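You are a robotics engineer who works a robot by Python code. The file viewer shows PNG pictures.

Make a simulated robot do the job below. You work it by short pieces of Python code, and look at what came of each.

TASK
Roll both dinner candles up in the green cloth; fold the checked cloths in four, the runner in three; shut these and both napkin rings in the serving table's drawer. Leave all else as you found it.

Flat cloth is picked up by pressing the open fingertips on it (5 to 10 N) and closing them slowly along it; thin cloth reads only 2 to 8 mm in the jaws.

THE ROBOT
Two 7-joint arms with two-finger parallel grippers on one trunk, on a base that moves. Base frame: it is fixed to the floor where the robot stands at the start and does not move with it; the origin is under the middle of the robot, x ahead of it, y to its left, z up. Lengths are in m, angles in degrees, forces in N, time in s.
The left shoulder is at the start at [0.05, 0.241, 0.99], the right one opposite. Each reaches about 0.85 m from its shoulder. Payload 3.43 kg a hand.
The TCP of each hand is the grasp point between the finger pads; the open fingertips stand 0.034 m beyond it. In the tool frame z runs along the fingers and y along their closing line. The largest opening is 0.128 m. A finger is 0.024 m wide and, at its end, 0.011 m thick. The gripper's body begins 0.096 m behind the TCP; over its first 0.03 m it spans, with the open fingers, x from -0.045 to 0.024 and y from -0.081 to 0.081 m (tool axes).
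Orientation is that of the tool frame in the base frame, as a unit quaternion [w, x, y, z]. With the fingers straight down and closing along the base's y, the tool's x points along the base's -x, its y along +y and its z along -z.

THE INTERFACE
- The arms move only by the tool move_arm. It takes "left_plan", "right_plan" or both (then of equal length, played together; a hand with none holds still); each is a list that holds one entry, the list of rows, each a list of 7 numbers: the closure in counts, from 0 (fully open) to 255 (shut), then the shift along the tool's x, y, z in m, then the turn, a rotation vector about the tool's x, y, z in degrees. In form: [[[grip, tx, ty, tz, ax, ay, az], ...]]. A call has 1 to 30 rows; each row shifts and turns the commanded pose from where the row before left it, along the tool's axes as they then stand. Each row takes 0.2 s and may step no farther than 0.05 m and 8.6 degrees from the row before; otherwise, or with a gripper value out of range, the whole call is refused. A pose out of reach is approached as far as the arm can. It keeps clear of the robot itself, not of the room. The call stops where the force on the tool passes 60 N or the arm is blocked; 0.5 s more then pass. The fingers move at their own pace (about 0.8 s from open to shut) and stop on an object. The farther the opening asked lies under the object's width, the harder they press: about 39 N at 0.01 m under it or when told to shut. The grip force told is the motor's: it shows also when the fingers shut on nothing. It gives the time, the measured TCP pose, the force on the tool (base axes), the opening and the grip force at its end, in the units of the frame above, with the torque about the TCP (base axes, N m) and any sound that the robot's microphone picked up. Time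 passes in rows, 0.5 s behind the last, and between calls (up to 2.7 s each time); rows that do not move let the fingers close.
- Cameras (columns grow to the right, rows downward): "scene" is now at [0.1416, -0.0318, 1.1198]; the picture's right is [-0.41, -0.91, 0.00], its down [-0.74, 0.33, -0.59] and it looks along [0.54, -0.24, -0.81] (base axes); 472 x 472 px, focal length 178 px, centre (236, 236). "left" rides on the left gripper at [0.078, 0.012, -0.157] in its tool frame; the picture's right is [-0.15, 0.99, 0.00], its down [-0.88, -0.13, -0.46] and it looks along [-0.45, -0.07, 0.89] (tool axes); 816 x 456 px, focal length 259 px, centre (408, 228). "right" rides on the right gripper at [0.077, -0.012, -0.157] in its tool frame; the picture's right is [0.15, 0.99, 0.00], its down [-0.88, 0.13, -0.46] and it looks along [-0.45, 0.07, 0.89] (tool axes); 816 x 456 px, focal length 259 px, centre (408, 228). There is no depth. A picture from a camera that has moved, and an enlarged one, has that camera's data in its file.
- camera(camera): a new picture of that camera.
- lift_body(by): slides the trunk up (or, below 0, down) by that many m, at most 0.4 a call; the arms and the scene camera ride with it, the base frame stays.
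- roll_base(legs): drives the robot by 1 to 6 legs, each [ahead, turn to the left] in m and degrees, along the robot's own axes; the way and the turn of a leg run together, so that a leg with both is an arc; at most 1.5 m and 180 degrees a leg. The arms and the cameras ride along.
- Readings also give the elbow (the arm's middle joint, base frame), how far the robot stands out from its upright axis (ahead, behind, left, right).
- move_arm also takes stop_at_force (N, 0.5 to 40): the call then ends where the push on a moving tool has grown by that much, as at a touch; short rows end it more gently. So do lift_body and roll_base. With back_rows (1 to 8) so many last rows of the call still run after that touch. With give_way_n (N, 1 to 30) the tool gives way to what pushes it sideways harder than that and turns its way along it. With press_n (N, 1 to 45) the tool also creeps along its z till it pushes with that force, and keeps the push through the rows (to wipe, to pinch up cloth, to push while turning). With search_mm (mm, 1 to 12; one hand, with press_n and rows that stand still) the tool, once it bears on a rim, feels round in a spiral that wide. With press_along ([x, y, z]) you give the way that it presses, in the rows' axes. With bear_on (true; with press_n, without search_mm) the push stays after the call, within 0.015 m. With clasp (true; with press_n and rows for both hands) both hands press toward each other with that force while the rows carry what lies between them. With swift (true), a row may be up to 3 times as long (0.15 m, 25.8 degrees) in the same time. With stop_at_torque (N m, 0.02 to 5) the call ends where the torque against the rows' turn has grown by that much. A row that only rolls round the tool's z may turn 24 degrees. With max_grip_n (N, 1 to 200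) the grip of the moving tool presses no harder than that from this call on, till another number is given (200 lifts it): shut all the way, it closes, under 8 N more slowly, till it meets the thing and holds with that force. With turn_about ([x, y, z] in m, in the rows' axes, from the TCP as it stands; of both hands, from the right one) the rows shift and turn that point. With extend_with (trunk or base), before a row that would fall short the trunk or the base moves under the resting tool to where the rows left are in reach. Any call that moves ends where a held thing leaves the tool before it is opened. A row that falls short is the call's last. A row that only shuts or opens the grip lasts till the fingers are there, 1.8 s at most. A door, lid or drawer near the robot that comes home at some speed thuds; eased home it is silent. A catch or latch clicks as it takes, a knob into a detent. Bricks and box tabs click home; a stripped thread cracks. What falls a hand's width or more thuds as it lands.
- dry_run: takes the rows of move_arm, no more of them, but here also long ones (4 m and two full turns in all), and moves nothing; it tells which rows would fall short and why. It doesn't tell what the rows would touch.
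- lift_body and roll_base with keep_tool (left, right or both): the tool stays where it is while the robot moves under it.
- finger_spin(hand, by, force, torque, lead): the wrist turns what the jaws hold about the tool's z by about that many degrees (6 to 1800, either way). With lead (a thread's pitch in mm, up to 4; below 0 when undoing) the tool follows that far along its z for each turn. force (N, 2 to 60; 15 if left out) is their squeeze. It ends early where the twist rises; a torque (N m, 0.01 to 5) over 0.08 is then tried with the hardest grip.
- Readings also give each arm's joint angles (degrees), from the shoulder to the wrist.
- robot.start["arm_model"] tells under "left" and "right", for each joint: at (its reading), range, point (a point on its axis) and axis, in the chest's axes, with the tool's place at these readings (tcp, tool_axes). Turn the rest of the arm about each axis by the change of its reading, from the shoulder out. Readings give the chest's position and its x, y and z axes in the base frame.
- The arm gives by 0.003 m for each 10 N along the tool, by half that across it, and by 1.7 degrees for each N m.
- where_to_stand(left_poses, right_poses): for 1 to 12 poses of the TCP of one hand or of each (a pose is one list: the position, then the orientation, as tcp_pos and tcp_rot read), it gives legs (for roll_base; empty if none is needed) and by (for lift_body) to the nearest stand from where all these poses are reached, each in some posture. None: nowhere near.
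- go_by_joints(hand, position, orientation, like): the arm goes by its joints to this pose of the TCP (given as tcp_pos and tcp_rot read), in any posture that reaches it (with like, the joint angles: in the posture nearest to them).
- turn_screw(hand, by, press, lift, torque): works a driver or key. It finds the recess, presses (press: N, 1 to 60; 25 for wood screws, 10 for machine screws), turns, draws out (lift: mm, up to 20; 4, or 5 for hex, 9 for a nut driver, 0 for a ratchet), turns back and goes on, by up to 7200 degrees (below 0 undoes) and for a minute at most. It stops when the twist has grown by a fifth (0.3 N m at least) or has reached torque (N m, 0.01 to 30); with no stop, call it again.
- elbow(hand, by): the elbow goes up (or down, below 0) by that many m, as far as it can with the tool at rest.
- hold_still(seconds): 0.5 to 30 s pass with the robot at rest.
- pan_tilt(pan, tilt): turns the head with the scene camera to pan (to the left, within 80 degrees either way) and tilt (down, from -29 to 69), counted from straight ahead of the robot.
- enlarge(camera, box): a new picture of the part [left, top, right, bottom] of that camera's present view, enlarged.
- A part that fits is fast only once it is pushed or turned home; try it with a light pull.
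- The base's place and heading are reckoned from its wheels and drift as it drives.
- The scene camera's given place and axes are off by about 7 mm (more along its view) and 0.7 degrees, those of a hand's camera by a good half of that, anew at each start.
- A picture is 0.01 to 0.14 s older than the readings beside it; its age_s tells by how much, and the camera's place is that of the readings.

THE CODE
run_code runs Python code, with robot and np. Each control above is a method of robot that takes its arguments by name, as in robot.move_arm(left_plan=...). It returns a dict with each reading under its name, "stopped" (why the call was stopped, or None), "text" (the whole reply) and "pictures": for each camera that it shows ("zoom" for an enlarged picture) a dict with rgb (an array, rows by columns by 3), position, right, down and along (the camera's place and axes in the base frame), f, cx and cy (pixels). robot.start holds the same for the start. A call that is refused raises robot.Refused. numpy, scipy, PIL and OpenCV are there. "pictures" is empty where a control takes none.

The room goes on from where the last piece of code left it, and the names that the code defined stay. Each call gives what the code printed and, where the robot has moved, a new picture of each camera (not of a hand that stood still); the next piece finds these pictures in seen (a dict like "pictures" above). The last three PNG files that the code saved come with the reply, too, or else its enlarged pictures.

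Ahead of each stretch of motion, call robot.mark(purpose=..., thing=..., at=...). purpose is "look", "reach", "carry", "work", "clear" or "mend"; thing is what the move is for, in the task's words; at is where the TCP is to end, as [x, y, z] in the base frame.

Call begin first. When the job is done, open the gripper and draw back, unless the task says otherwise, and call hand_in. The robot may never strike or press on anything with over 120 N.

Request:
begin()

```text
The code runs in /workdir/runs/start0.
time_s: 0.0
left_tcp_pos: [0.4401, -0.0016, 0.9998]
left_tcp_rot: [-0.001, 0.0, 1.0, 0.0]
left_force: [0.0, 0.0, 0.0]
left_moment: [0.0, 0.0, 0.0]
left_finger_gap: 0.128
left_grip_force: 0.1
left_joint angles: [129.1, 6.2, -100.8, 70.5, -51.4, 97.8, -116.8]
left_elbow: [0.293, 0.255, 1.183]
right_tcp_pos: [0.3398, -0.2797, 0.864]
right_tcp_rot: [0.0, -0.001, 1.0, -0.001]
right_force: [0.0, 0.0, 0.0]
right_moment: [0.0, 0.0, 0.0]
right_finger_gap: 0.128
right_grip_force: 0.1
right_joint angles: [119.2, 68.2, -99.6, 126.1, -70.9, 97.9, -121.8]
right_elbow: [0.168, -0.522, 1.053]
trunk travel left (down, up): [-0.162, 0.24]
robot x, y, heading: [-0.0015, 0.0006, -0.3]
stands out: [0.49, 0.28, 0.32, 0.58]
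chest position: [0.0, -0.0, 0.9903]
chest axes: [[1.0, 0.0, 0.0], [0.0, 1.0, 0.0], [0.0, 0.0, 1.0]]
head pan, tilt: [-23.9, 53.6]
at 0 s; pictures: scene, right, left
```

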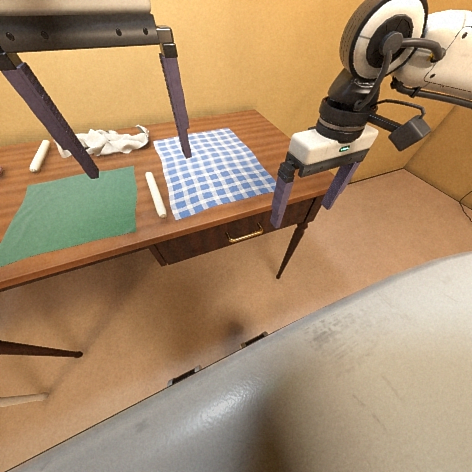

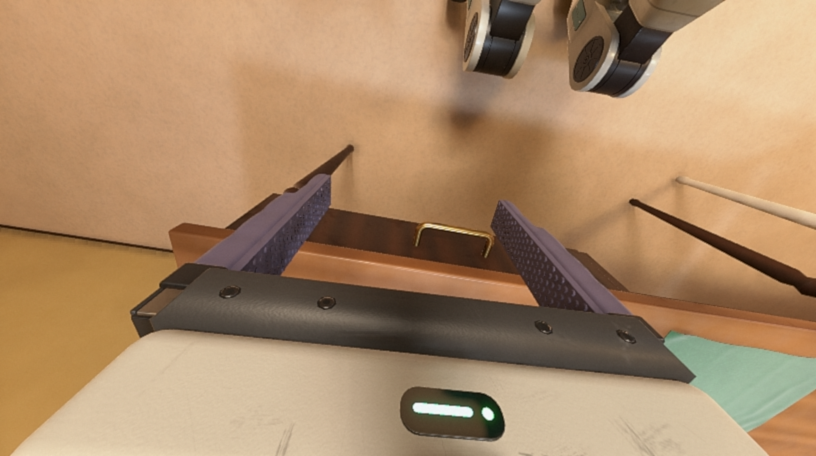

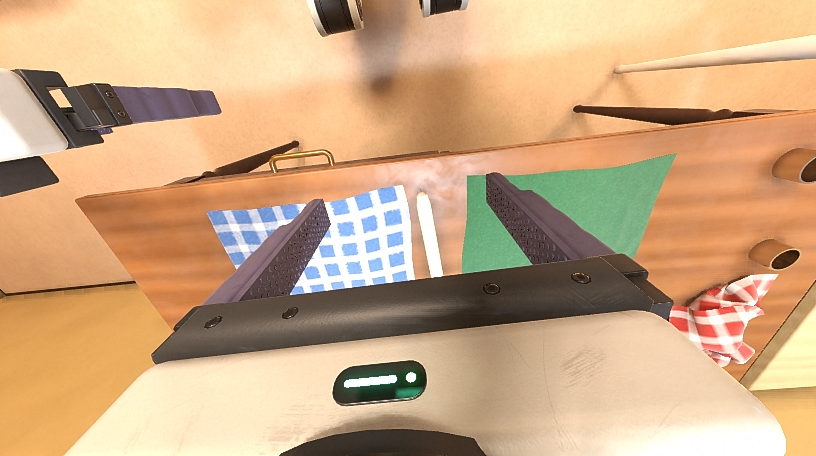

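```python
print(robot.start.keys())
print(robot.start['arm_model'])
from PIL import Image
def save(p,name,scale=1):
    im=Image.fromarray(np.asarray(p['rgb']).astype(np.uint8))
    if scale!=1: im=im.resize((int(im.width*scale),int(im.height*scale)),Image.LANCZOS)
    im.save(name)
P0=robot.start['pictures']
for k,v in P0.items(): print(k,{a:b for a,b in v.items() if a!='rgb'})
robot.mark(purpose="look",thing="serving table",at=[0.44,0,1.0])
r=robot.pan_tilt(pan=20,tilt=45)
print(r['text'])
S1=robot.camera(camera="scene")['pictures']['scene']
save(S1,'s1.png',2)
```

```text
dict_keys(['stopped', 'text', 'time_s', 'left_tcp_pos', 'left_tcp_rot', 'left_force', 'left_moment', 'left_finger_gap', 'left_grip_force', 'left_joint angles', 'left_elbow', 'right_tcp_pos', 'right_tcp_rot', 'right_force', 'right_moment', 'right_finger_gap', 'right_grip_force', 'right_joint angles', 'right_elbow', 'trunk travel left (down, up)', 'robot x, y, heading', 'stands out', 'chest position', 'chest axes', 'head pan, tilt', 'pictures', 'arm_model'])
{'left': {'at': [129.1, 6.21, -100.84, 70.52, -51.37, 97.77, -116.8], 'range': [[-66.0, 170.0], [-23.0, 147.0], [-147.0, 147.0], [2.0, 144.0], [-164.0, 164.0], [-115.0, 115.0], [-172.0, 172.0]], 'point': [[0.05, 0.1768, 0.0], [0.05, 0.2412, 0.0], [0.1217, 0.2512, 0.0583], [0.2932, 0.2552, 0.1928], [0.3493, 0.1788, 0.2181], [0.4405, -0.0016, 0.2455], [0.4404, -0.0016, 0.1905]], 'axis': [[0.0, -1.0, 0.0], [-0.6307, 0.0, 0.776], [-0.7715, -0.1082, -0.627], [0.6036, 0.187, -0.775], [-0.4469, 0.8844, -0.1347], [0.8926, 0.4509, -0.0015], [0.0015, 0.0002, 1.0]], 'slides': [False, False, False, False, False, False, False], 'tcp': [0.4401, -0.0017, 0.0095], 'tool_axes': [[-1.0, -0.0001, 0.0015], [-0.0001, 1.0, -0.0002], [-0.0015, -0.0002, -1.0]]}, 'right':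 {'at': [119.23, 68.18, -99.62, 126.05, -70.9, 97.92, -121.79], 'range': [[-66.0, 170.0], [-23.0, 147.0], [-147.0, 147.0], [2.0, 144.0], [-164.0, 164.0], [-115.0, 115.0], [-172.0, 172.0]], 'point': [[0.05, -0.1767, 0.0], [0.05, -0.2411, 0.0], [0.0802, -0.3275, 0.0169], [0.1682, -0.5216, 0.0623], [0.2338, -0.4514, 0.0819], [0.34, -0.2795, 0.1098], [0.34, -0.2796, 0.0548]], 'axis': [[0.0, -1.0, 0.0], [0.4883, 0.0, -0.8727], [0.3244, -0.9284, 0.1815], [-0.3461, 0.0621, 0.9362], [0.5208, 0.8427, 0.1366], [-0.8506, 0.5257, 0.0002], [-0.0008, -0.001, -1.0]], 'slides': [False, False, False, False, False, False, False], 'tcp': [0.3398, -0.2797, -0.1262], 'tool_axes': [[-1.0, -0.0012, 0.0008], [-0.0012, 1.0, -0.001], [-0.0008, -0.001, -1.0]]}}
scene {'position': array([ 0.1416, -0.0318,  1.1198]), 'right': array([-0.4059, -0.9139,  0.    ]), 'down': array([-0.7357,  0.3268, -0.5933]), 'along': array([ 0.5422, -0.2408, -0.805 ]), 'f': 178.5, 'cx': 236.0, 'cy': 236.0, 'age_s': 0.028}
right {'position': array([ 0.2622, -0.2908,  1.0217]), 'right': array([-1.494e-01,  9.887e-01,  4.000e-04]), 'down': array([0.8809, 0.1329, 0.4542]), 'along': array([ 0.449 ,  0.0681, -0.8909]), 'f': 258.7, 'cx': 408.0, 'cy': 228.0, 'age_s': 0.046}
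left {'position': array([0.3617, 0.0102, 1.156 ]), 'right': array([1.444e-01, 9.895e-01, 4.000e-04]), 'down': array([ 0.8819, -0.1289,  0.4533]), 'along': array([ 0.4486, -0.0651, -0.8914]), 'f': 258.7, 'cx': 408.0, 'cy': 228.0, 'age_s': 0.03}
time_s: 1.5
left_tcp_pos: [0.4401, -0.0017, 0.9998]
left_tcp_rot: [-0.001, 0.0, 1.0, 0.0]
left_force: [0.0, 0.0, 0.0]
left_moment: [0.01, -0.01, 0.0]
left_finger_gap: 0.128
left_grip_force: 0.0
left_joint angles: [129.1, 6.2, -100.8, 70.5, -51.4, 97.8, -116.8]
left_elbow: [0.293, 0.255, 1.183]
right_tcp_pos: [0.3398, -0.2797, 0.864]
right_tcp_rot: [0.0, -0.001, 1.0, -0.001]
right_force: [-0.1, 0.0, 0.0]
right_moment: [0.0, -0.01, 0.0]
right_finger_gap: 0.128
right_grip_force: 0.0
right_joint angles: [119.2, 68.2, -99.6, 126.1, -70.9, 97.9, -121.8]
right_elbow: [0.168, -0.522, 1.053]
trunk travel left (down, up): [-0.162, 0.24]
robot x, y, heading: [-0.0015, 0.0006, -0.3]
stands out: [0.49, 0.28, 0.32, 0.58]
chest position: [0.0, -0.0, 0.9903]
chest axes: [[1.0, 0.0, 0.0], [0.0, 1.0, 0.0], [0.0, 0.0, 1.0]]
head pan, tilt: [20.0, 45.0]
at 2 s; pictures: scene, s1.png
```

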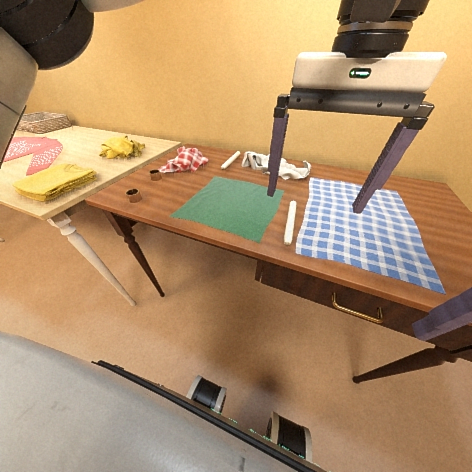

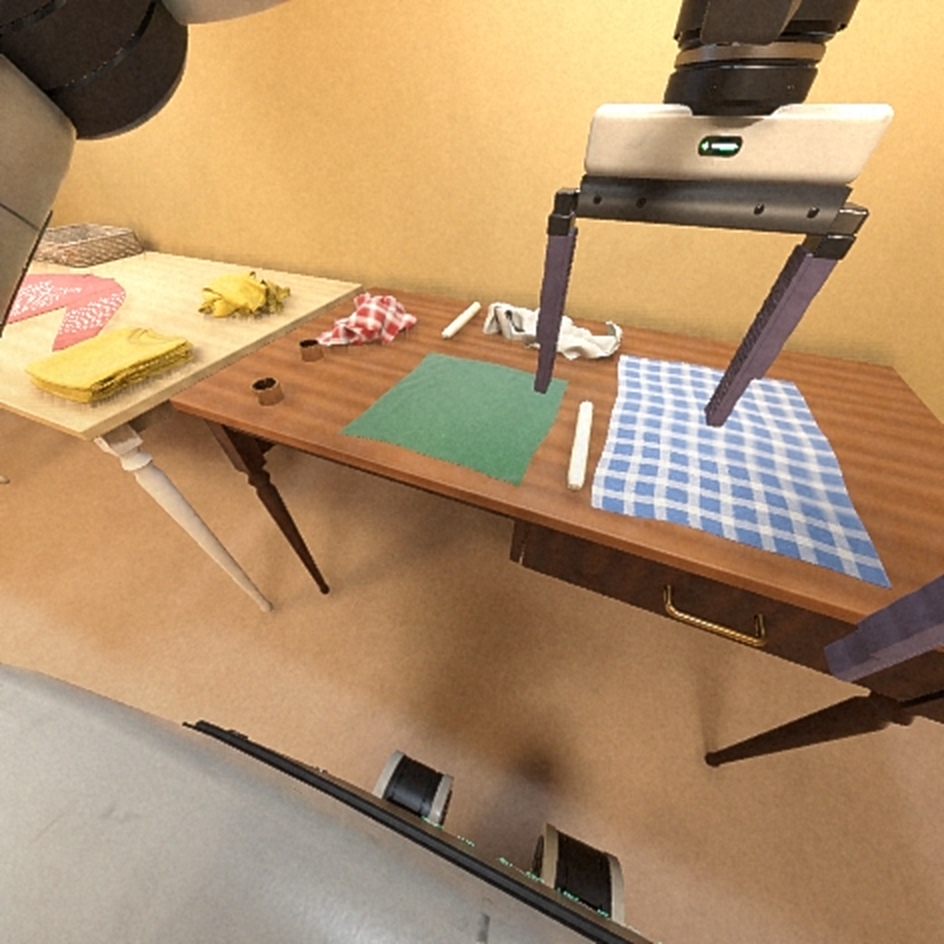

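```python
print({a:b for a,b in S1.items() if a!='rgb'})
Z1=robot.enlarge(camera="scene",box=[110,120,230,240])['pictures']['zoom']
Z2=robot.enlarge(camera="scene",box=[210,110,330,230])['pictures']['zoom']
Z3=robot.enlarge(camera="scene",box=[0,90,160,250])['pictures']['zoom']
print(Z1['rgb'].shape,{a:b for a,b in Z1.items() if a!='rgb'})
```

```text
{'position': array([0.1518, 0.0297, 1.1323]), 'right': array([ 0.3413, -0.9399,  0.    ]), 'down': array([-0.6646, -0.2413, -0.7071]), 'along': array([ 0.6647,  0.2414, -0.7071]), 'f': 178.5, 'cx': 236.0, 'cy': 236.0, 'age_s': 0.041}
(472, 472, 3) {'position': array([0.1518, 0.0297, 1.1323]), 'right': array([ 0.3413, -0.9399,  0.    ]), 'down': array([-0.6646, -0.2413, -0.7071]), 'along': array([ 0.6647,  0.2414, -0.7071]), 'f': 701.9, 'cx': 495.6, 'cy': 456.3, 'age_s': 0.041}
at 2 s; pictures: 005_zoom.png, 006_zoom.png, 007_zoom.png
```

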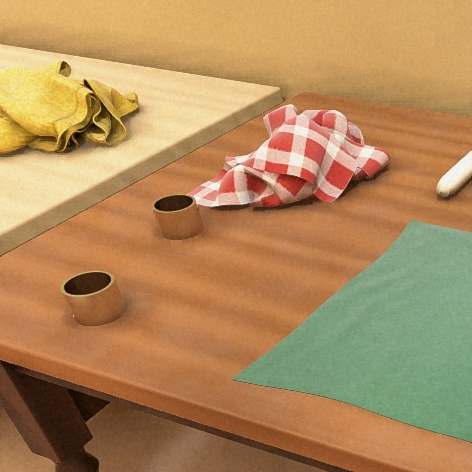

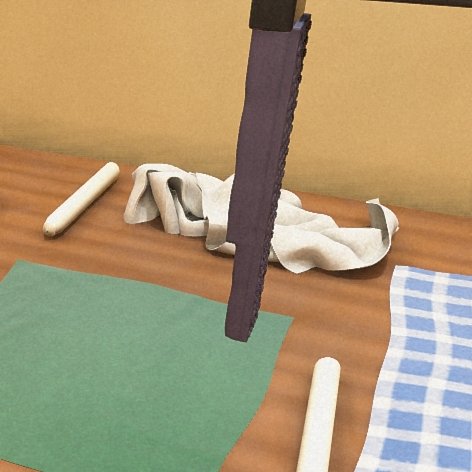

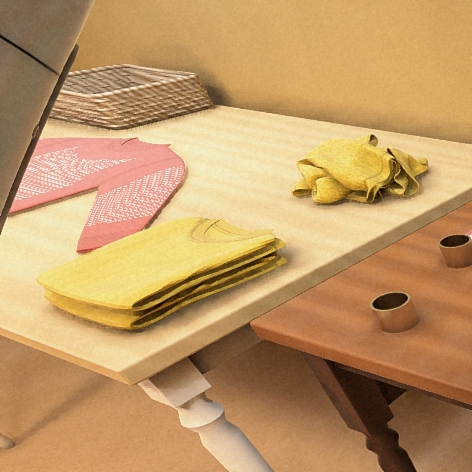

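```python
import cv2
def ray(p,u,v):
    d=np.array(p['along'])+np.array(p['right'])*(u-p['cx'])/p['f']+np.array(p['down'])*(v-p['cy'])/p['f']
    return np.array(p['position']),d/np.linalg.norm(d)
def tri(*obs):
    A=np.zeros((3,3));b=np.zeros(3)
    for p,u,v in obs:
        o,d=ray(p,u,v);M=np.eye(3)-np.outer(d,d);A+=M;b+=M@o
    x=np.linalg.solve(A,b)
    res=[np.linalg.norm(np.cross(x-ray(p,u,v)[0],ray(p,u,v)[1])) for p,u,v in obs]
    return x.round(4),np.round(res,4)
def onz(p,u,v,z):
    o,d=ray(p,u,v);return o+d*(z-o[2])/d[2]
def proj(p,X):
    X=np.asarray(X)-np.array(p['position'])
    z=X@np.array(p['along'])
    return np.stack([p['cx']+p['f']*(X@np.array(p['right']))/z,p['cy']+p['f']*(X@np.array(p['down']))/z],-1)
L0=P0['left'];R0=P0['right'];S0=P0['scene']
print('green NL',tri((L0,675,154),(S1,171.5,216.5)))
print('green NR',tri((L0,468,176),(S1,260,242),(S0,134.5,232),(R0,667,332)))
print('blue NR',tri((L0,208,212),(S1,445,293)))
print('blue NL',tri((L0,403,185),(S1,296,253),(S0,176,220)))
print('table NR',tri((L0,76,199),(R0,169,231)))
print('handle l',tri((L0,331,153),(R0,492,235),(S1,333,304),(S0,231,240)))
print('handle r',tri((L0,271,158),(R0,420,224),(S1,380,321),(S0,262,232)))
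print('leg foot R',tri((L0,296,143),(R0,351,148),(S1,355,380),(S0,278,277)))
print('leg foot L',tri((L0,576,109),(R0,631,202),(S1,162,295),(S0,81,354)))
```

```text
green NL (array([0.4839, 0.3598, 0.7933]), array([0.0023, 0.0023]))
green NR (array([0.4787, 0.0819, 0.784 ]), array([0.0016, 0.0015, 0.0024, 0.0025]))
blue NR (array([ 0.4788, -0.33  ,  0.7746]), array([0.0005, 0.0005]))
blue NL (array([ 0.4783, -0.0147,  0.7795]), array([0.0004, 0.0002, 0.0004]))
table NR (array([ 0.4287, -0.5261,  0.7738]), array([0.0006, 0.0006]))
handle l (array([ 0.4291, -0.1396,  0.6806]), array([0.0023, 0.0025, 0.0022, 0.0036]))
handle r (array([ 0.4248, -0.2481,  0.6759]), array([0.0035, 0.0022, 0.0014, 0.0032]))
leg foot R (array([ 0.4651, -0.4774,  0.0206]), array([0.0046, 0.0014, 0.0038, 0.0012]))
leg foot L (array([0.5035, 0.6589, 0.0447]), array([0.0056, 0.0024, 0.0073, 0.0046]))
at 2 s; pictures: none, as the robot has not moved
```

```python
ZT=0.778
def hires(cam='scene',box=None,n=4):
    # tiles -> one large pinhole picture
    base=robot.camera(camera=cam)['pictures'][cam]
    H,W=base['rgb'].shape[:2]
    if box is None: box=[0,0,W,H]
    tiles=[]
    tw=W/n;th=H/n
    nx=int(np.ceil((box[2]-box[0])/tw-1e-6));ny=int(np.ceil((box[3]-box[1])/th-1e-6))
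    for j in range(ny):
        for i in range(nx):
            l=min(box[0]+i*tw,W-tw);t=min(box[1]+j*th,H-th)
            tiles.append(robot.enlarge(camera=cam,box=[int(l),int(t),int(l+tw),int(t+th)])['pictures']['zoom'])
    return [base]+tiles
def ortho(pics,x0,x1,y0,y1,z=None,res=0.001,grid=0.05,name='o.png'):
    if z is None: z=ZT
    if isinstance(pics,dict): pics=[pics]
    xs=np.arange(x1,x0,-res);ys=np.arange(y1,y0,-res)
    X,Y=np.meshgrid(xs,ys,indexing='ij')
    Pw=np.stack([X,Y,np.full_like(X,z)],-1)
    out=np.zeros(X.shape+(3,),np.uint8)
    for p in pics:
        uv=proj(p,Pw).astype(np.float32)-0.5
        dep=(Pw-np.array(p['position']))@np.array(p['along'])
        im=np.asarray(p['rgb']).astype(np.uint8);H,W=im.shape[:2]
        m=(uv[...,0]>=-0.5)&(uv[...,0]<=W-0.5)&(uv[...,1]>=-0.5)&(uv[...,1]<=H-0.5)&(dep>0)
        w=cv2.remap(im,uv[...,0],uv[...,1],cv2.INTER_CUBIC,borderMode=cv2.BORDER_REPLICATE)
        out[m]=w[m]
    raw=out.copy()
    if grid:
        ov=out.copy()
        for x in np.arange(np.ceil(x0/grid)*grid,x1,grid):
            r=int(round((x1-x)/res));cv2.line(ov,(0,r),(out.shape[1],r),(0,255,255),1)
        for y in np.arange(np.ceil(y0/grid)*grid,y1,grid):
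            c=int(round((y1-y)/res));cv2.line(ov,(c,0),(c,out.shape[0]),(0,255,255),1)
        out=cv2.addWeighted(ov,0.3,out,0.7,0)
        for x in np.arange(np.ceil(x0/grid)*grid,x1,grid):
            r=int(round((x1-x)/res));cv2.putText(out,'%.2f'%x,(0,r-2),cv2.FONT_HERSHEY_SIMPLEX,0.4,(255,255,255),1,cv2.LINE_AA)
        for y in np.arange(np.ceil(y0/grid)*grid,y1,grid):
            c=int(round((y1-y)/res));cv2.putText(out,'%.2f'%y,(c-14,out.shape[0]-4),cv2.FONT_HERSHEY_SIMPLEX,0.4,(255,255,255),1,cv2.LINE_AA)
    if name: Image.fromarray(out).save(name)
    return raw
H1=hires('scene',[60,118,472,354])
o=ortho(H1,0.3,1.15,-0.6,0.9,res=0.001,name='o1.png')
```

```text
at 2 s; pictures: o1.png
```

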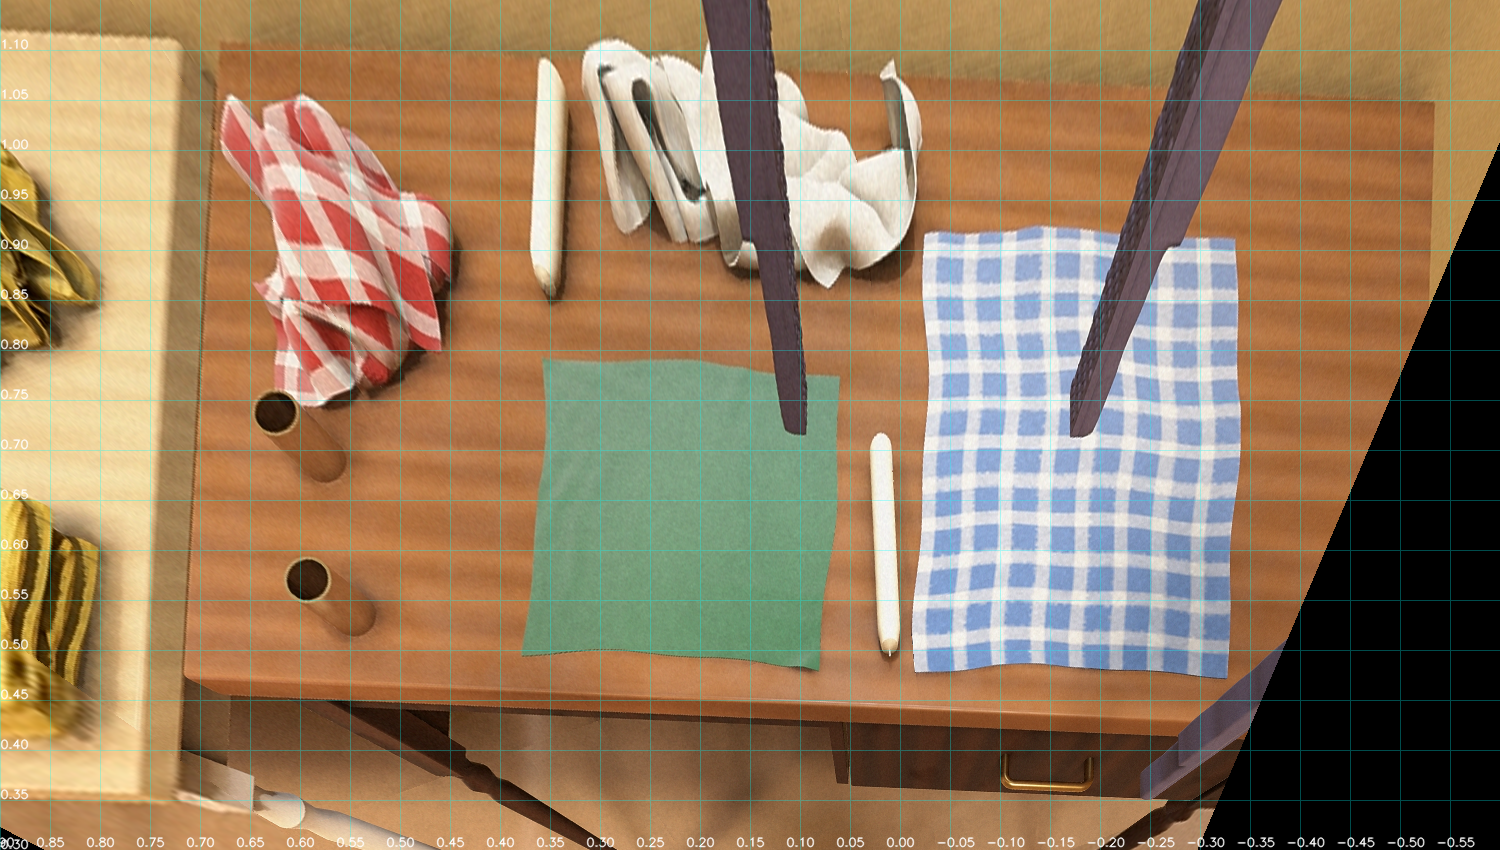

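```python
print('wheel R',tri((L0,337,33),(R0,492,73),(S1,290,416),(S0,253,338)))
print('wheel L',tri((L0,443,13),(R0,612,95),(S1,211,378),(S0,183,374)))
save(R0,'r0.png',2);save(L0,'l0.png',2);save(S0,'s0.png',3)
```

```text
wheel R (array([ 0.1987, -0.1254,  0.3961]), array([0.013 , 0.0051, 0.0076, 0.0063]))
wheel L (array([0.1998, 0.1242, 0.4176]), array([0.0136, 0.0042, 0.0075, 0.0061]))
at 2 s; pictures: r0.png, l0.png, s0.png
```

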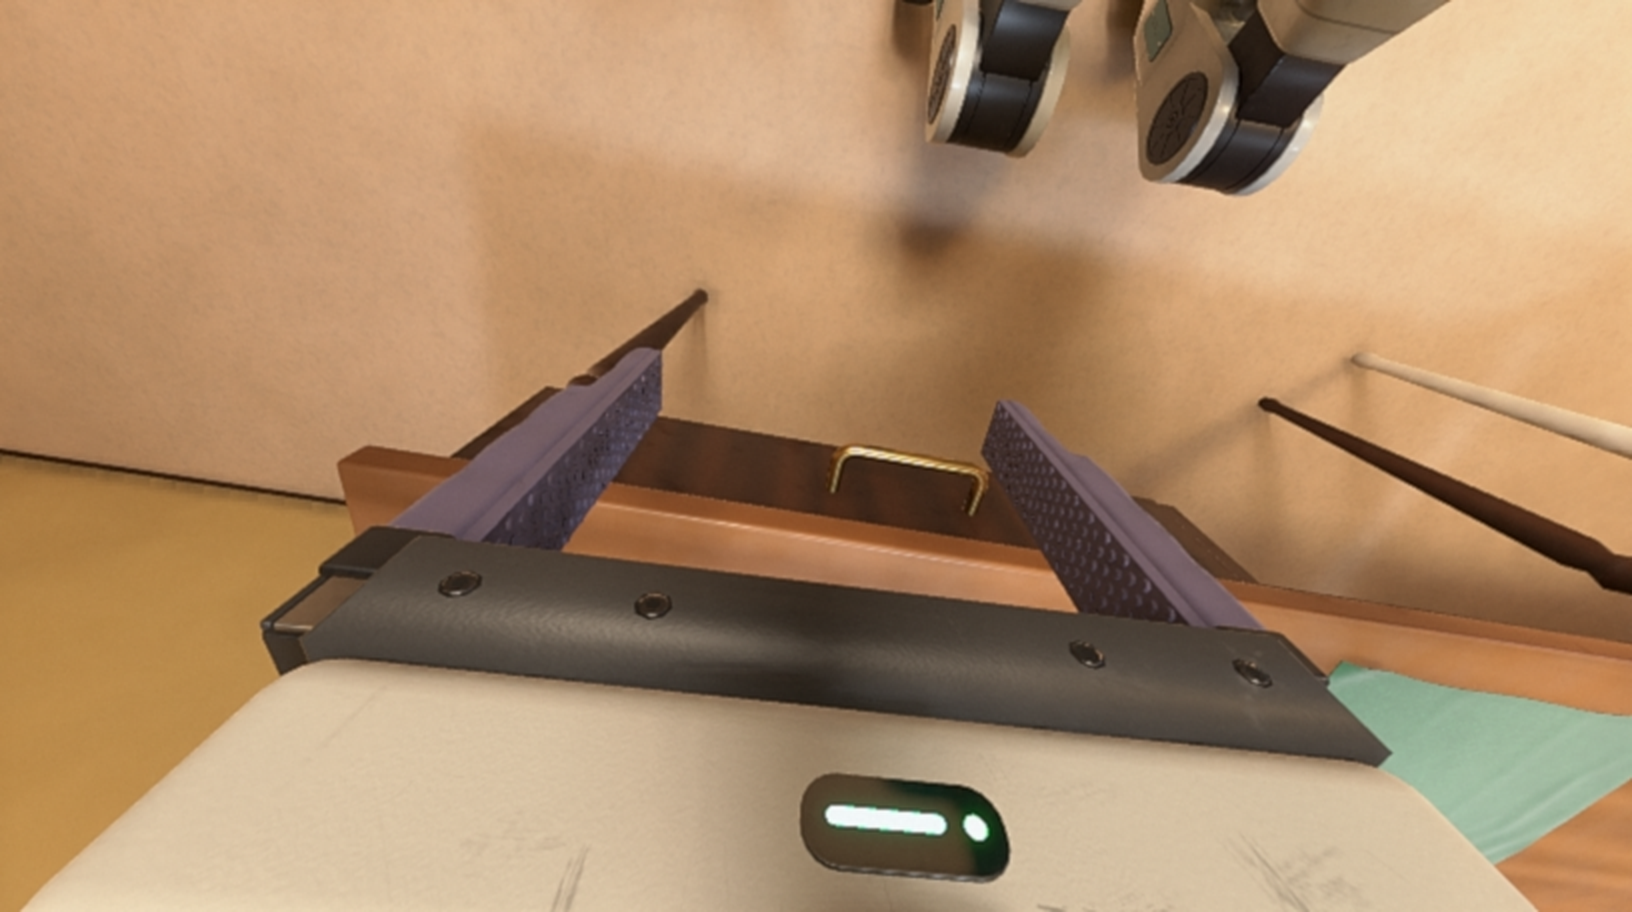

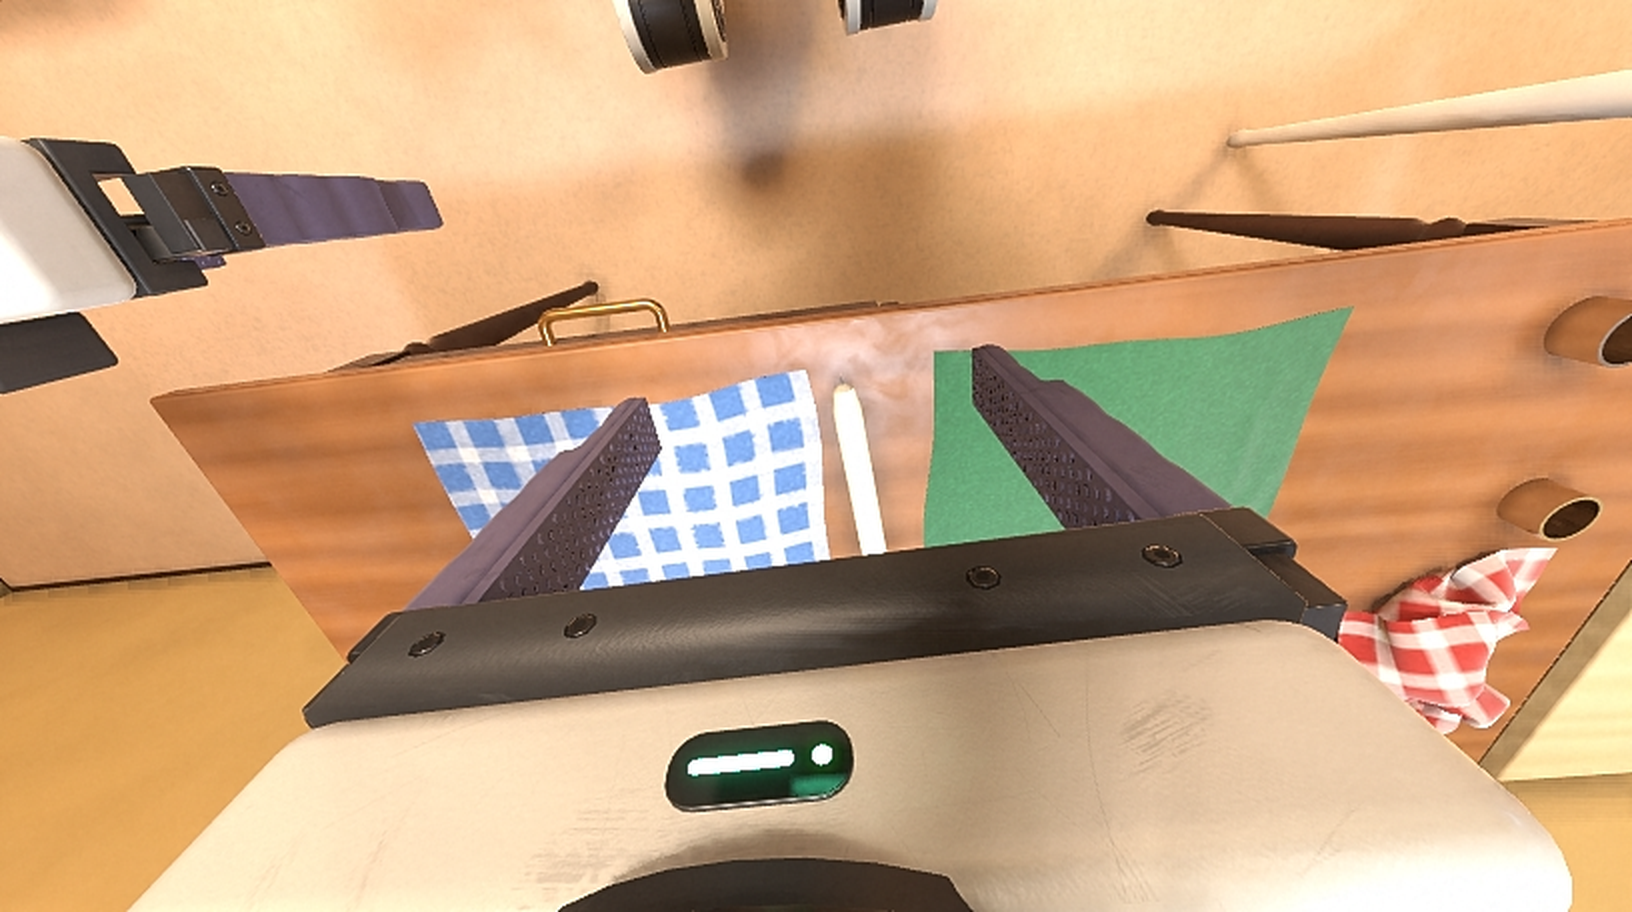

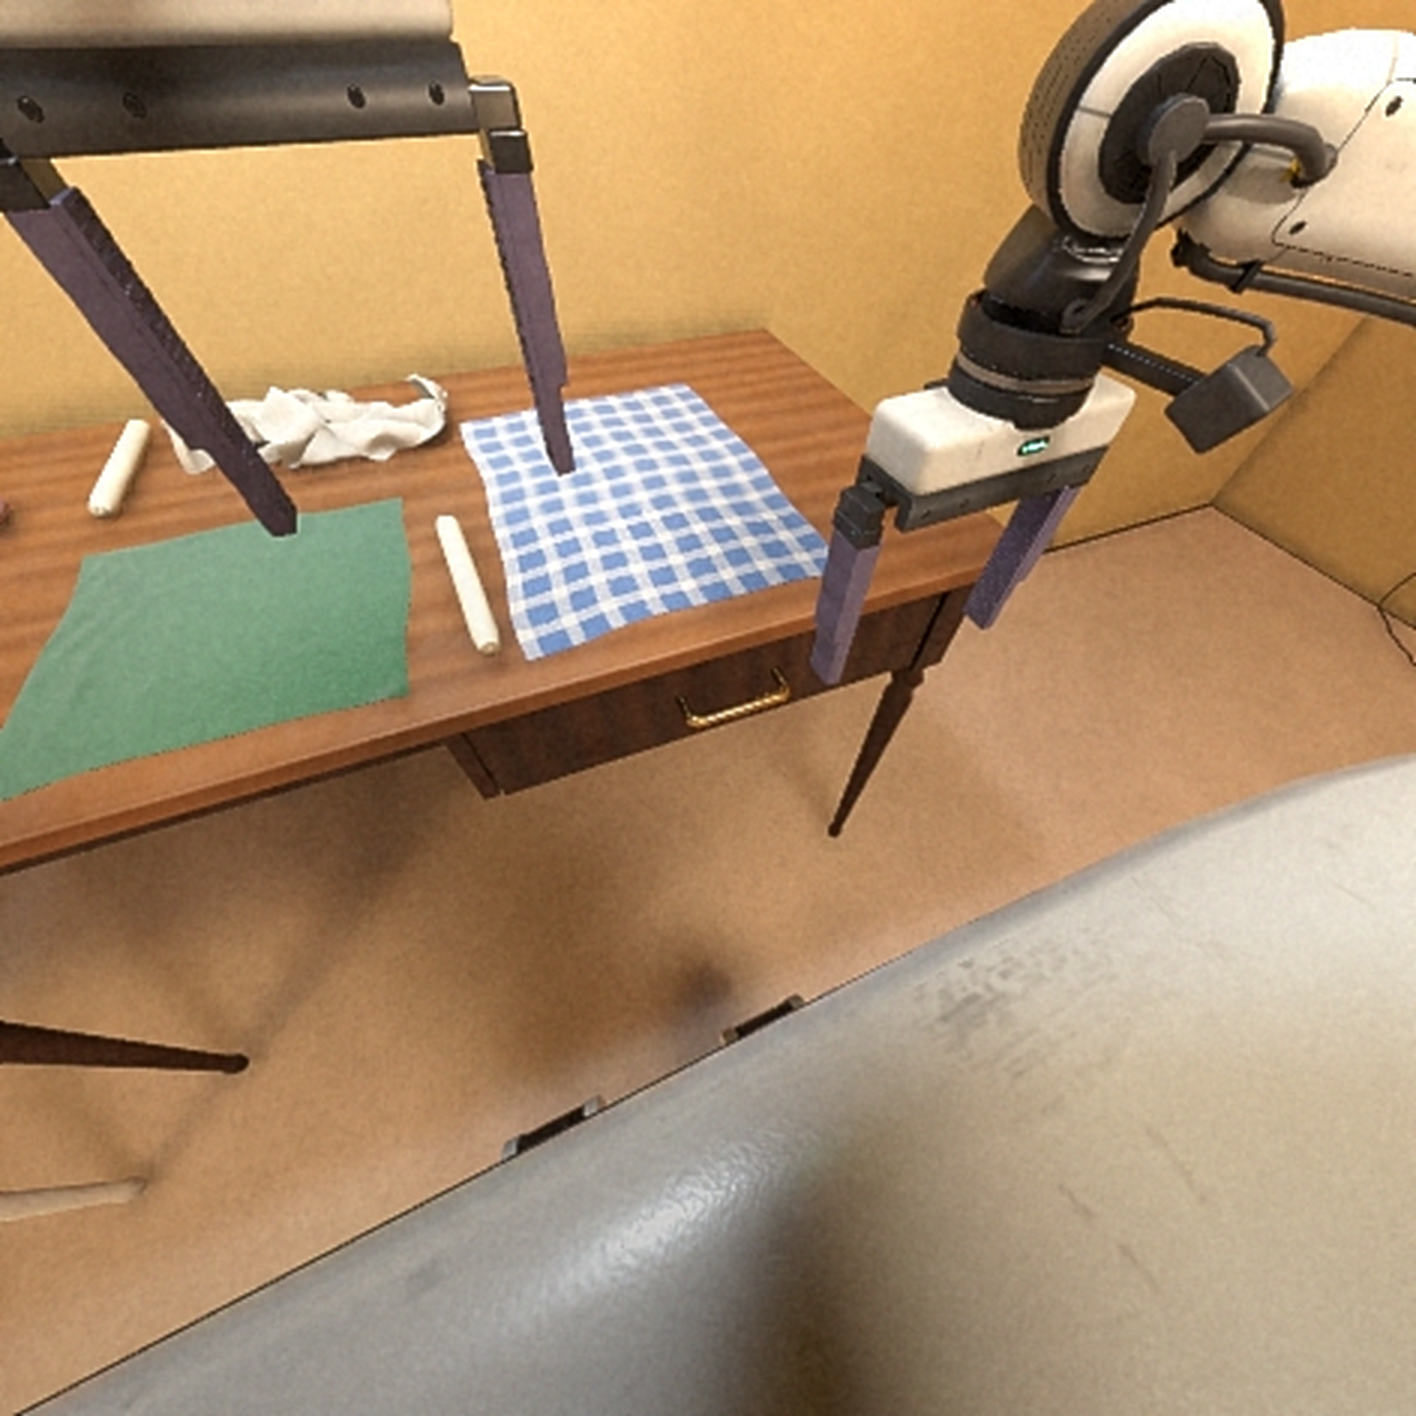

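```python
from scipy.spatial.transform import Rotation as Rot, Slerp
from scipy.optimize import least_squares
def q2R(q): return Rot.from_quat([q[1],q[2],q[3],q[0]]).as_matrix()
def R2q(R):
    q=Rot.from_matrix(R).as_quat();return [float(q[3]),float(q[0]),float(q[1]),float(q[2])]
def Rz(a): return Rot.from_euler('z',a,degrees=True).as_matrix()
def Ry(a): return Rot.from_euler('y',a,degrees=True).as_matrix()
def Rx(a): return Rot.from_euler('x',a,degrees=True).as_matrix()
RD=np.diag([-1.,1,-1])
ST=dict(robot.start)
def upd(r):
    for k,v in r.items():
        if k not in('pictures','text'): ST[k]=v
    return r
def pose(h): return np.array(ST[h+'_tcp_pos'],float),q2R(ST[h+'_tcp_rot'])
def tips(h,gap=None):
    p,R=pose(h);g=ST[h+'_finger_gap'] if gap is None else gap
    pts=[[sx*0.012,sy*(g/2+t),0.034] for sy in(-1,1) for t in(0,0.011) for sx in(-1,1)]
    return p+np.array(pts)@R.T
def mark_pts(p,pts,scale=1):
    im=np.ascontiguousarray(cv2.resize(np.asarray(p['rgb']).astype(np.uint8),None,fx=scale,fy=scale,interpolation=cv2.INTER_CUBIC))
    for u,v in proj(p,pts)*scale:
        if abs(u)<1e4 and abs(v)<1e4: cv2.drawMarker(im,(int(u),int(v)),(255,0,0),cv2.MARKER_CROSS,7,1)
    return im
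def zoom_at(cam,X,half=30):
    base=robot.camera(camera=cam)['pictures'][cam]
    H,W=base['rgb'].shape[:2]
    u,v=proj(base,X);hw=half*W/H
    l=int(np.clip(u-hw,0,W-2*hw));t=int(np.clip(v-half,0,H-2*half))
    return robot.enlarge(camera=cam,box=[l,t,int(l+2*hw),int(t+2*half)])['pictures']['zoom']
rows=[]
for h in('left','right'):
    T=tips(h);ims=[]
    for s in(T[:4],T[4:]):
        z=zoom_at(h,s.mean(0),38);ims.append(mark_pts(z,s))
    rows.append(np.hstack(ims))
Image.fromarray(np.vstack(rows)).save('c1.png')
T=tips('left');ims=[]
for s in(T[:4],T[4:],tips('right')[4:]):
    z=zoom_at('scene',s.mean(0),30);ims.append(mark_pts(z,s))
Image.fromarray(np.hstack(ims)).save('c2.png')
```

```text
at 2 s; pictures: c1.png, c2.png
```

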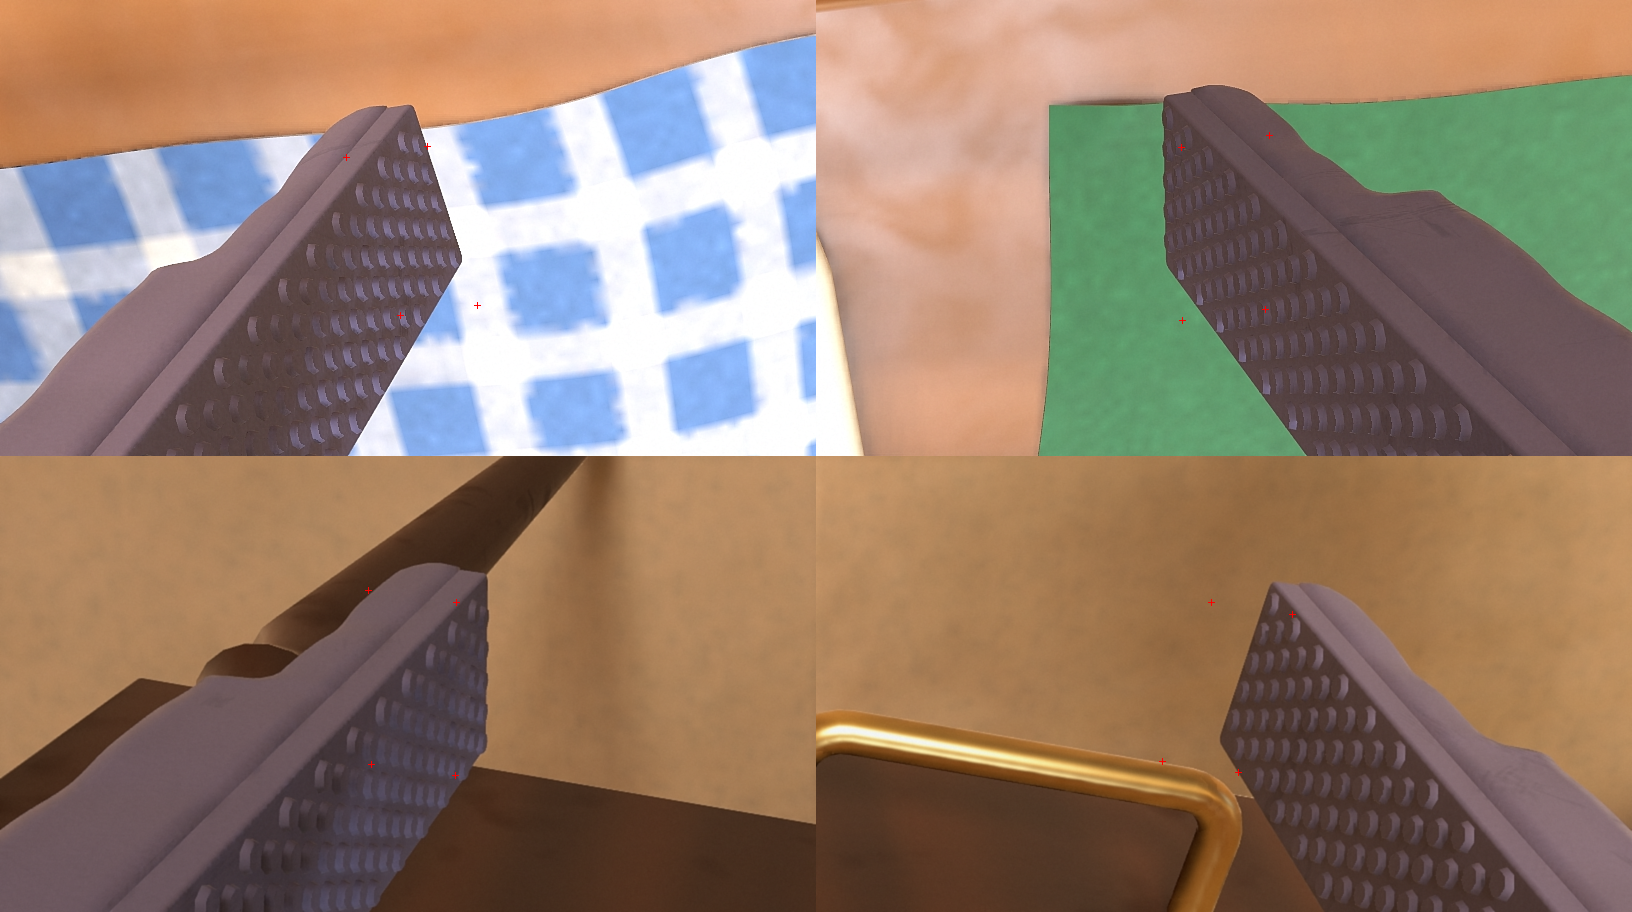

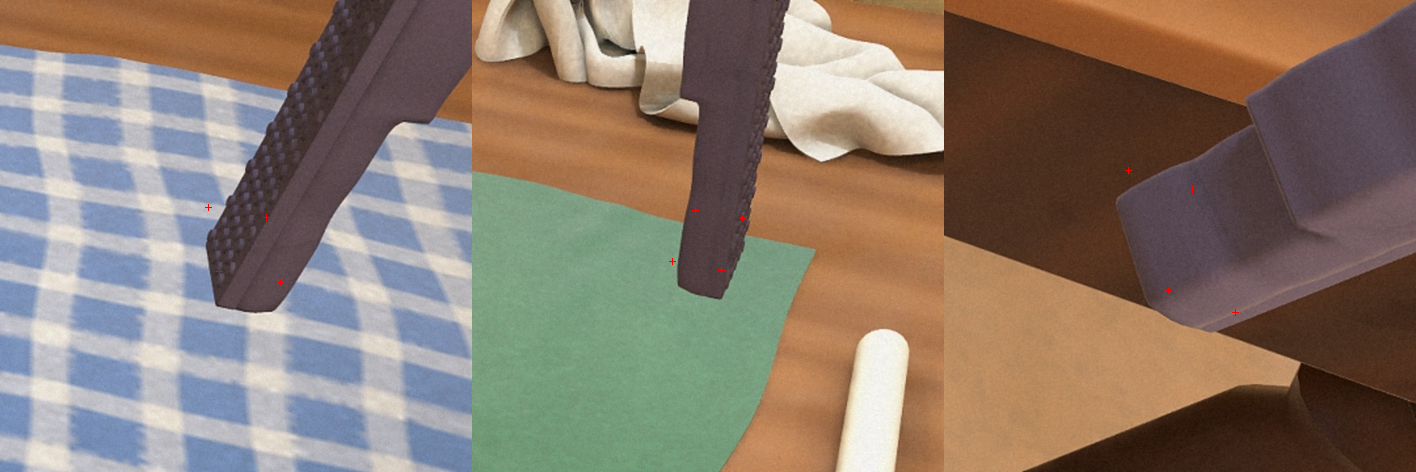

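```python
FT={}
for h in('left','right'):
    T=tips(h)
    FT[h]=[zoom_at(h,s.mean(0),38) for s in(T[:4],T[4:])]
FT['scene']=[zoom_at('scene',s.mean(0),30) for s in(tips('left')[:4],tips('left')[4:],tips('right')[4:])]
TL0=tips('left').copy();TR0=tips('right').copy()
def crop_px(cam,u,v,n=240):
    base=robot.camera(camera=cam)['pictures'][cam]
    H,W=base['rgb'].shape[:2];hw=W/12;hh=H/12
    l=int(np.clip(u-hw,0,W-2*hw-1));t=int(np.clip(v-hh,0,H-2*hh-1))
    z=robot.enlarge(camera=cam,box=[l,t,int(round(l+2*hw)),int(round(t+2*hh))])['pictures']['zoom']
    o,d=ray(base,u,v);uu,vv=proj(z,o+d)
    a=int(np.clip(uu-n/2,0,z['rgb'].shape[1]-n));b=int(np.clip(vv-n/2,0,z['rgb'].shape[0]-n))
    c=dict(z);c['rgb']=np.ascontiguousarray(z['rgb'][b:b+n,a:a+n]);c['cx']=z['cx']-a;c['cy']=z['cy']-b
    return c
feats=[('gNL','left',675,154),('gNL','scene',171.5,216.5),('gNR','left',468,176),('gNR','scene',260,242),('gNR','right',667,332),('bNR','left',208,212),
('bNR','scene',445,293),('bNL','left',403,185),('bNL','scene',296,253),('tNR','left',76,199),('tNR','right',169,231),('wick','left',421,190),
('wick','scene',288,245),('fR','left',296,143),('fR','right',351,148),('fR','scene',355,380),('fL','left',576,109),('fL','right',631,202),('fL','scene',162,295),
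('ring','left',785,258),('ring','scene',154,172),('hl','left',331,153),('hl','right',492,235),('hl','scene',333,304)]
CR=[crop_px(c,u,v) for n,c,u,v in feats]
tiles=[]
for (n,c,u,v),p in zip(feats,CR):
    im=p['rgb'].copy().astype(np.uint8);cv2.putText(im,n+' '+c,(3,14),cv2.FONT_HERSHEY_SIMPLEX,0.5,(255,255,0),1);tiles.append(im)
Image.fromarray(np.vstack([np.hstack(tiles[i:i+6]) for i in range(0,24,6)])).save('f.png')
```

```text
at 2 s; pictures: f.png
```

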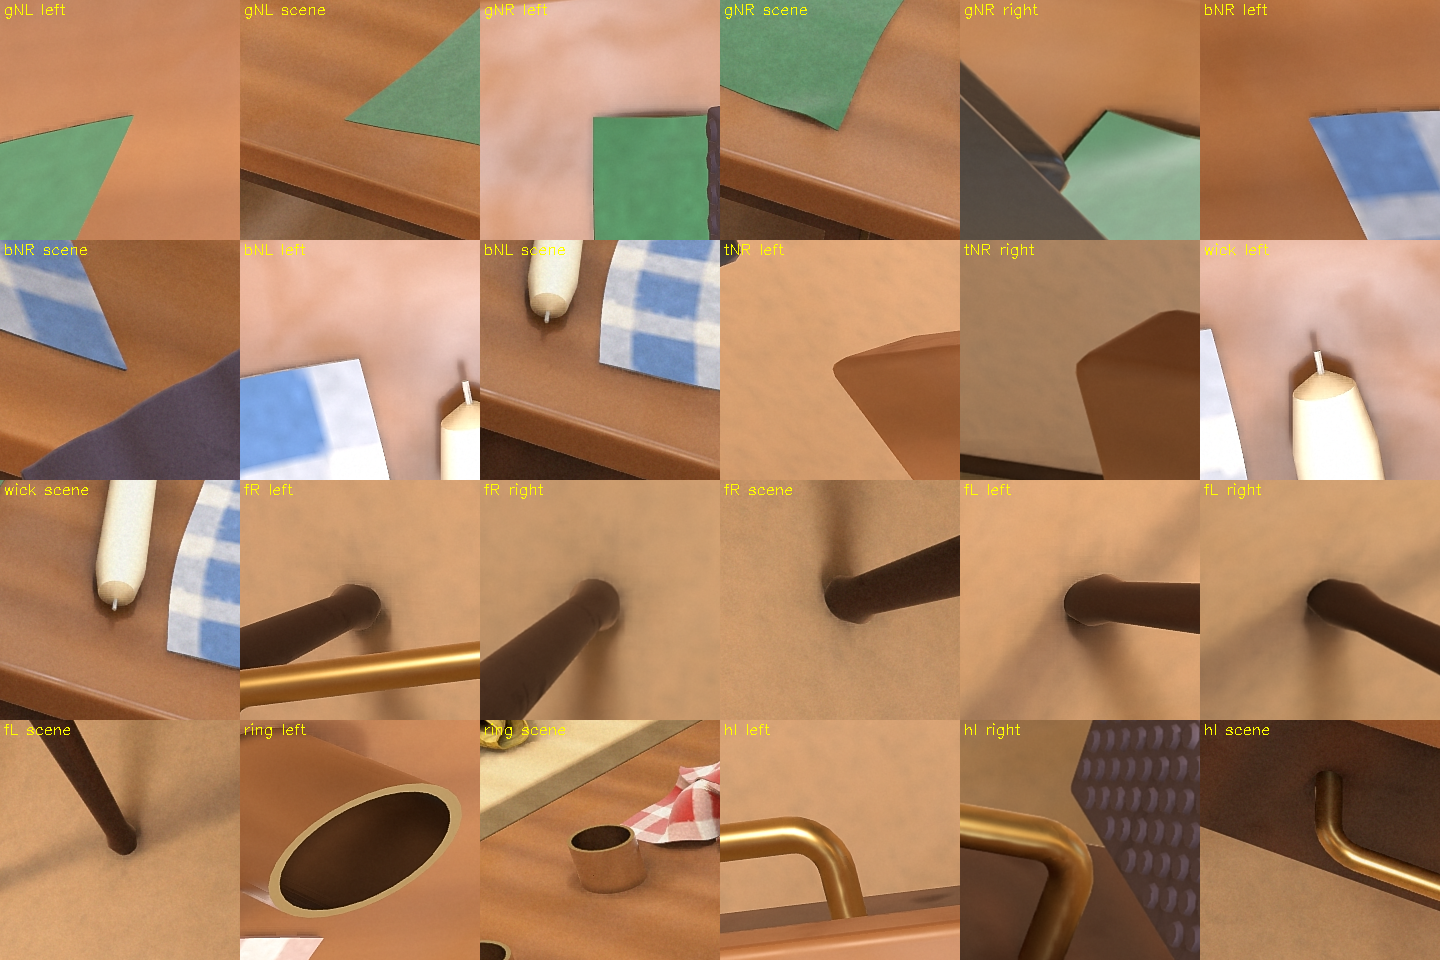

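```python
px=[(133,115),(345,120),(593,117),(838,130),(1107,110),(1310,117),(126,370),(359,359),(600,362),(835,368),(1078,368),(1317,351),
(114,608),(364,606),(600,602),(843,598),(1082,604),(1326,598),(123,840),(365,851),(602,839),(817,842),(1068,853),(1331,847)]
sig={'fR':3,'fL':3,'tNR':2,'hl':2,'ring':1}
OBS=[]
for i,((n,c,u,v),p,(a,b)) in enumerate(zip(feats,CR,px)):
    OBS.append((n,c,{k:w for k,w in p.items() if k!='rgb'},a-240*(i%6)+0.5,b-240*(i//6)+0.5,2*sig.get(n,1)))
def nr(p): return {k:w for k,w in p.items() if k!='rgb'}
KN=[('left',nr(FT['left'][0]),TL0[1],413,105,2),('left',nr(FT['left'][0]),TL0[0],462,261,2),('left',nr(FT['left'][1]),TL0[5],348,97,2),('left',nr(FT['left'][1]),TL0[4],351,264,2),
('right',nr(FT['right'][0]),TR0[1],487,118,2),('right',nr(FT['right'][0]),TR0[0],486,292,2),('right',nr(FT['right'][1]),TR0[5],457,127,2),('right',nr(FT['right'][1]),TR0[4],404,285,2),
('scene',nr(FT['scene'][0]),TL0[1],216,305,4),('scene',nr(FT['scene'][0]),TL0[0],207,243,4),('scene',nr(FT['scene'][1]),TL0[5],250,298,4),('scene',nr(FT['scene'][2]),TR0[6],172,200,8)]
def corr(p,e):
    Rc=np.stack([p['right'],p['down'],p['along']],1)
    q=dict(p);R2=Rc@Rot.from_rotvec(e[3:]).as_matrix()
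    q['position']=np.array(p['position'])+Rc@e[:3];q['right'],q['down'],q['along']=R2[:,0],R2[:,1],R2[:,2]
    return q
CI={'scene':0,'left':1,'right':2}
def solve_ba():
    names=sorted(set(o[0] for o in OBS))
    X0=np.array([tri(*[(o[2],o[3],o[4]) for o in OBS if o[0]==n])[0] for n in names])
    def f(x):
        E=x[:18].reshape(3,6);zt=x[18];X=x[19:].reshape(-1,3);r=[]
        for n,c,p,u,v,s in OBS: r+=list((proj(corr(p,E[CI[c]]),X[names.index(n)])-[u,v])/s)
        for c,p,Xk,u,v,s in KN: r+=list((proj(corr(p,E[CI[c]]),Xk)-[u,v])/s)
        r+=list(E[0,:3]/0.006)+list(E[0,3:]/0.01)+list(E[1:,:3].ravel()/0.004)+list(E[1:,3:].ravel()/0.007)
        for n in('gNL','bNR','bNL'): r.append((X[names.index(n),2]-zt-0.001)/0.001)
        for n in('fR','fL'): r.append((X[names.index(n),2]-0.012)/0.008)
        if 'ZMEAS' in globals(): r.append((zt-ZMEAS)/0.0007)
        return np.array(r)
    s=least_squares(f,np.r_[np.zeros(18),0.778,X0.ravel()])
    print('cost',s.cost,'max',np.abs(s.fun).max(),'zt',s.x[18])
    E=s.x[:18].reshape(3,6)
    print(np.c_[E[:,:3]*1000,np.degrees(E[:,3:])].round(2))
    for n,x in zip(names,s.x[19:].reshape(-1,3)): print(n,x.round(4))
    return {c:E[i] for c,i in CI.items()},s.x[18]
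CE,ZT=solve_ba()
```

```text
cost 20.791030500362055 max 2.665651653533587 zt 0.7790484893052741
[[-0.16 -3.91 -2.34  0.23 -0.07 -0.41]
 [ 2.29  5.85 -0.3  -0.16 -0.1   0.41]
 [-5.44  1.21  6.04 -0.39 -0.12 -0.06]]
bNL [ 0.4851 -0.0136  0.7801]
bNR [ 0.4809 -0.3296  0.7801]
fL [0.5205 0.6802 0.0116]
fR [ 0.4782 -0.4836  0.0128]
gNL [0.4986 0.3834 0.7799]
gNR [0.4857 0.0834 0.7788]
hl [ 0.4374 -0.146   0.6775]
ring [0.6962 0.5854 0.8081]
tNR [ 0.433  -0.5269  0.7764]
wick [0.4913 0.0123 0.7907]
at 2 s; pictures: none, as the robot has not moved
```

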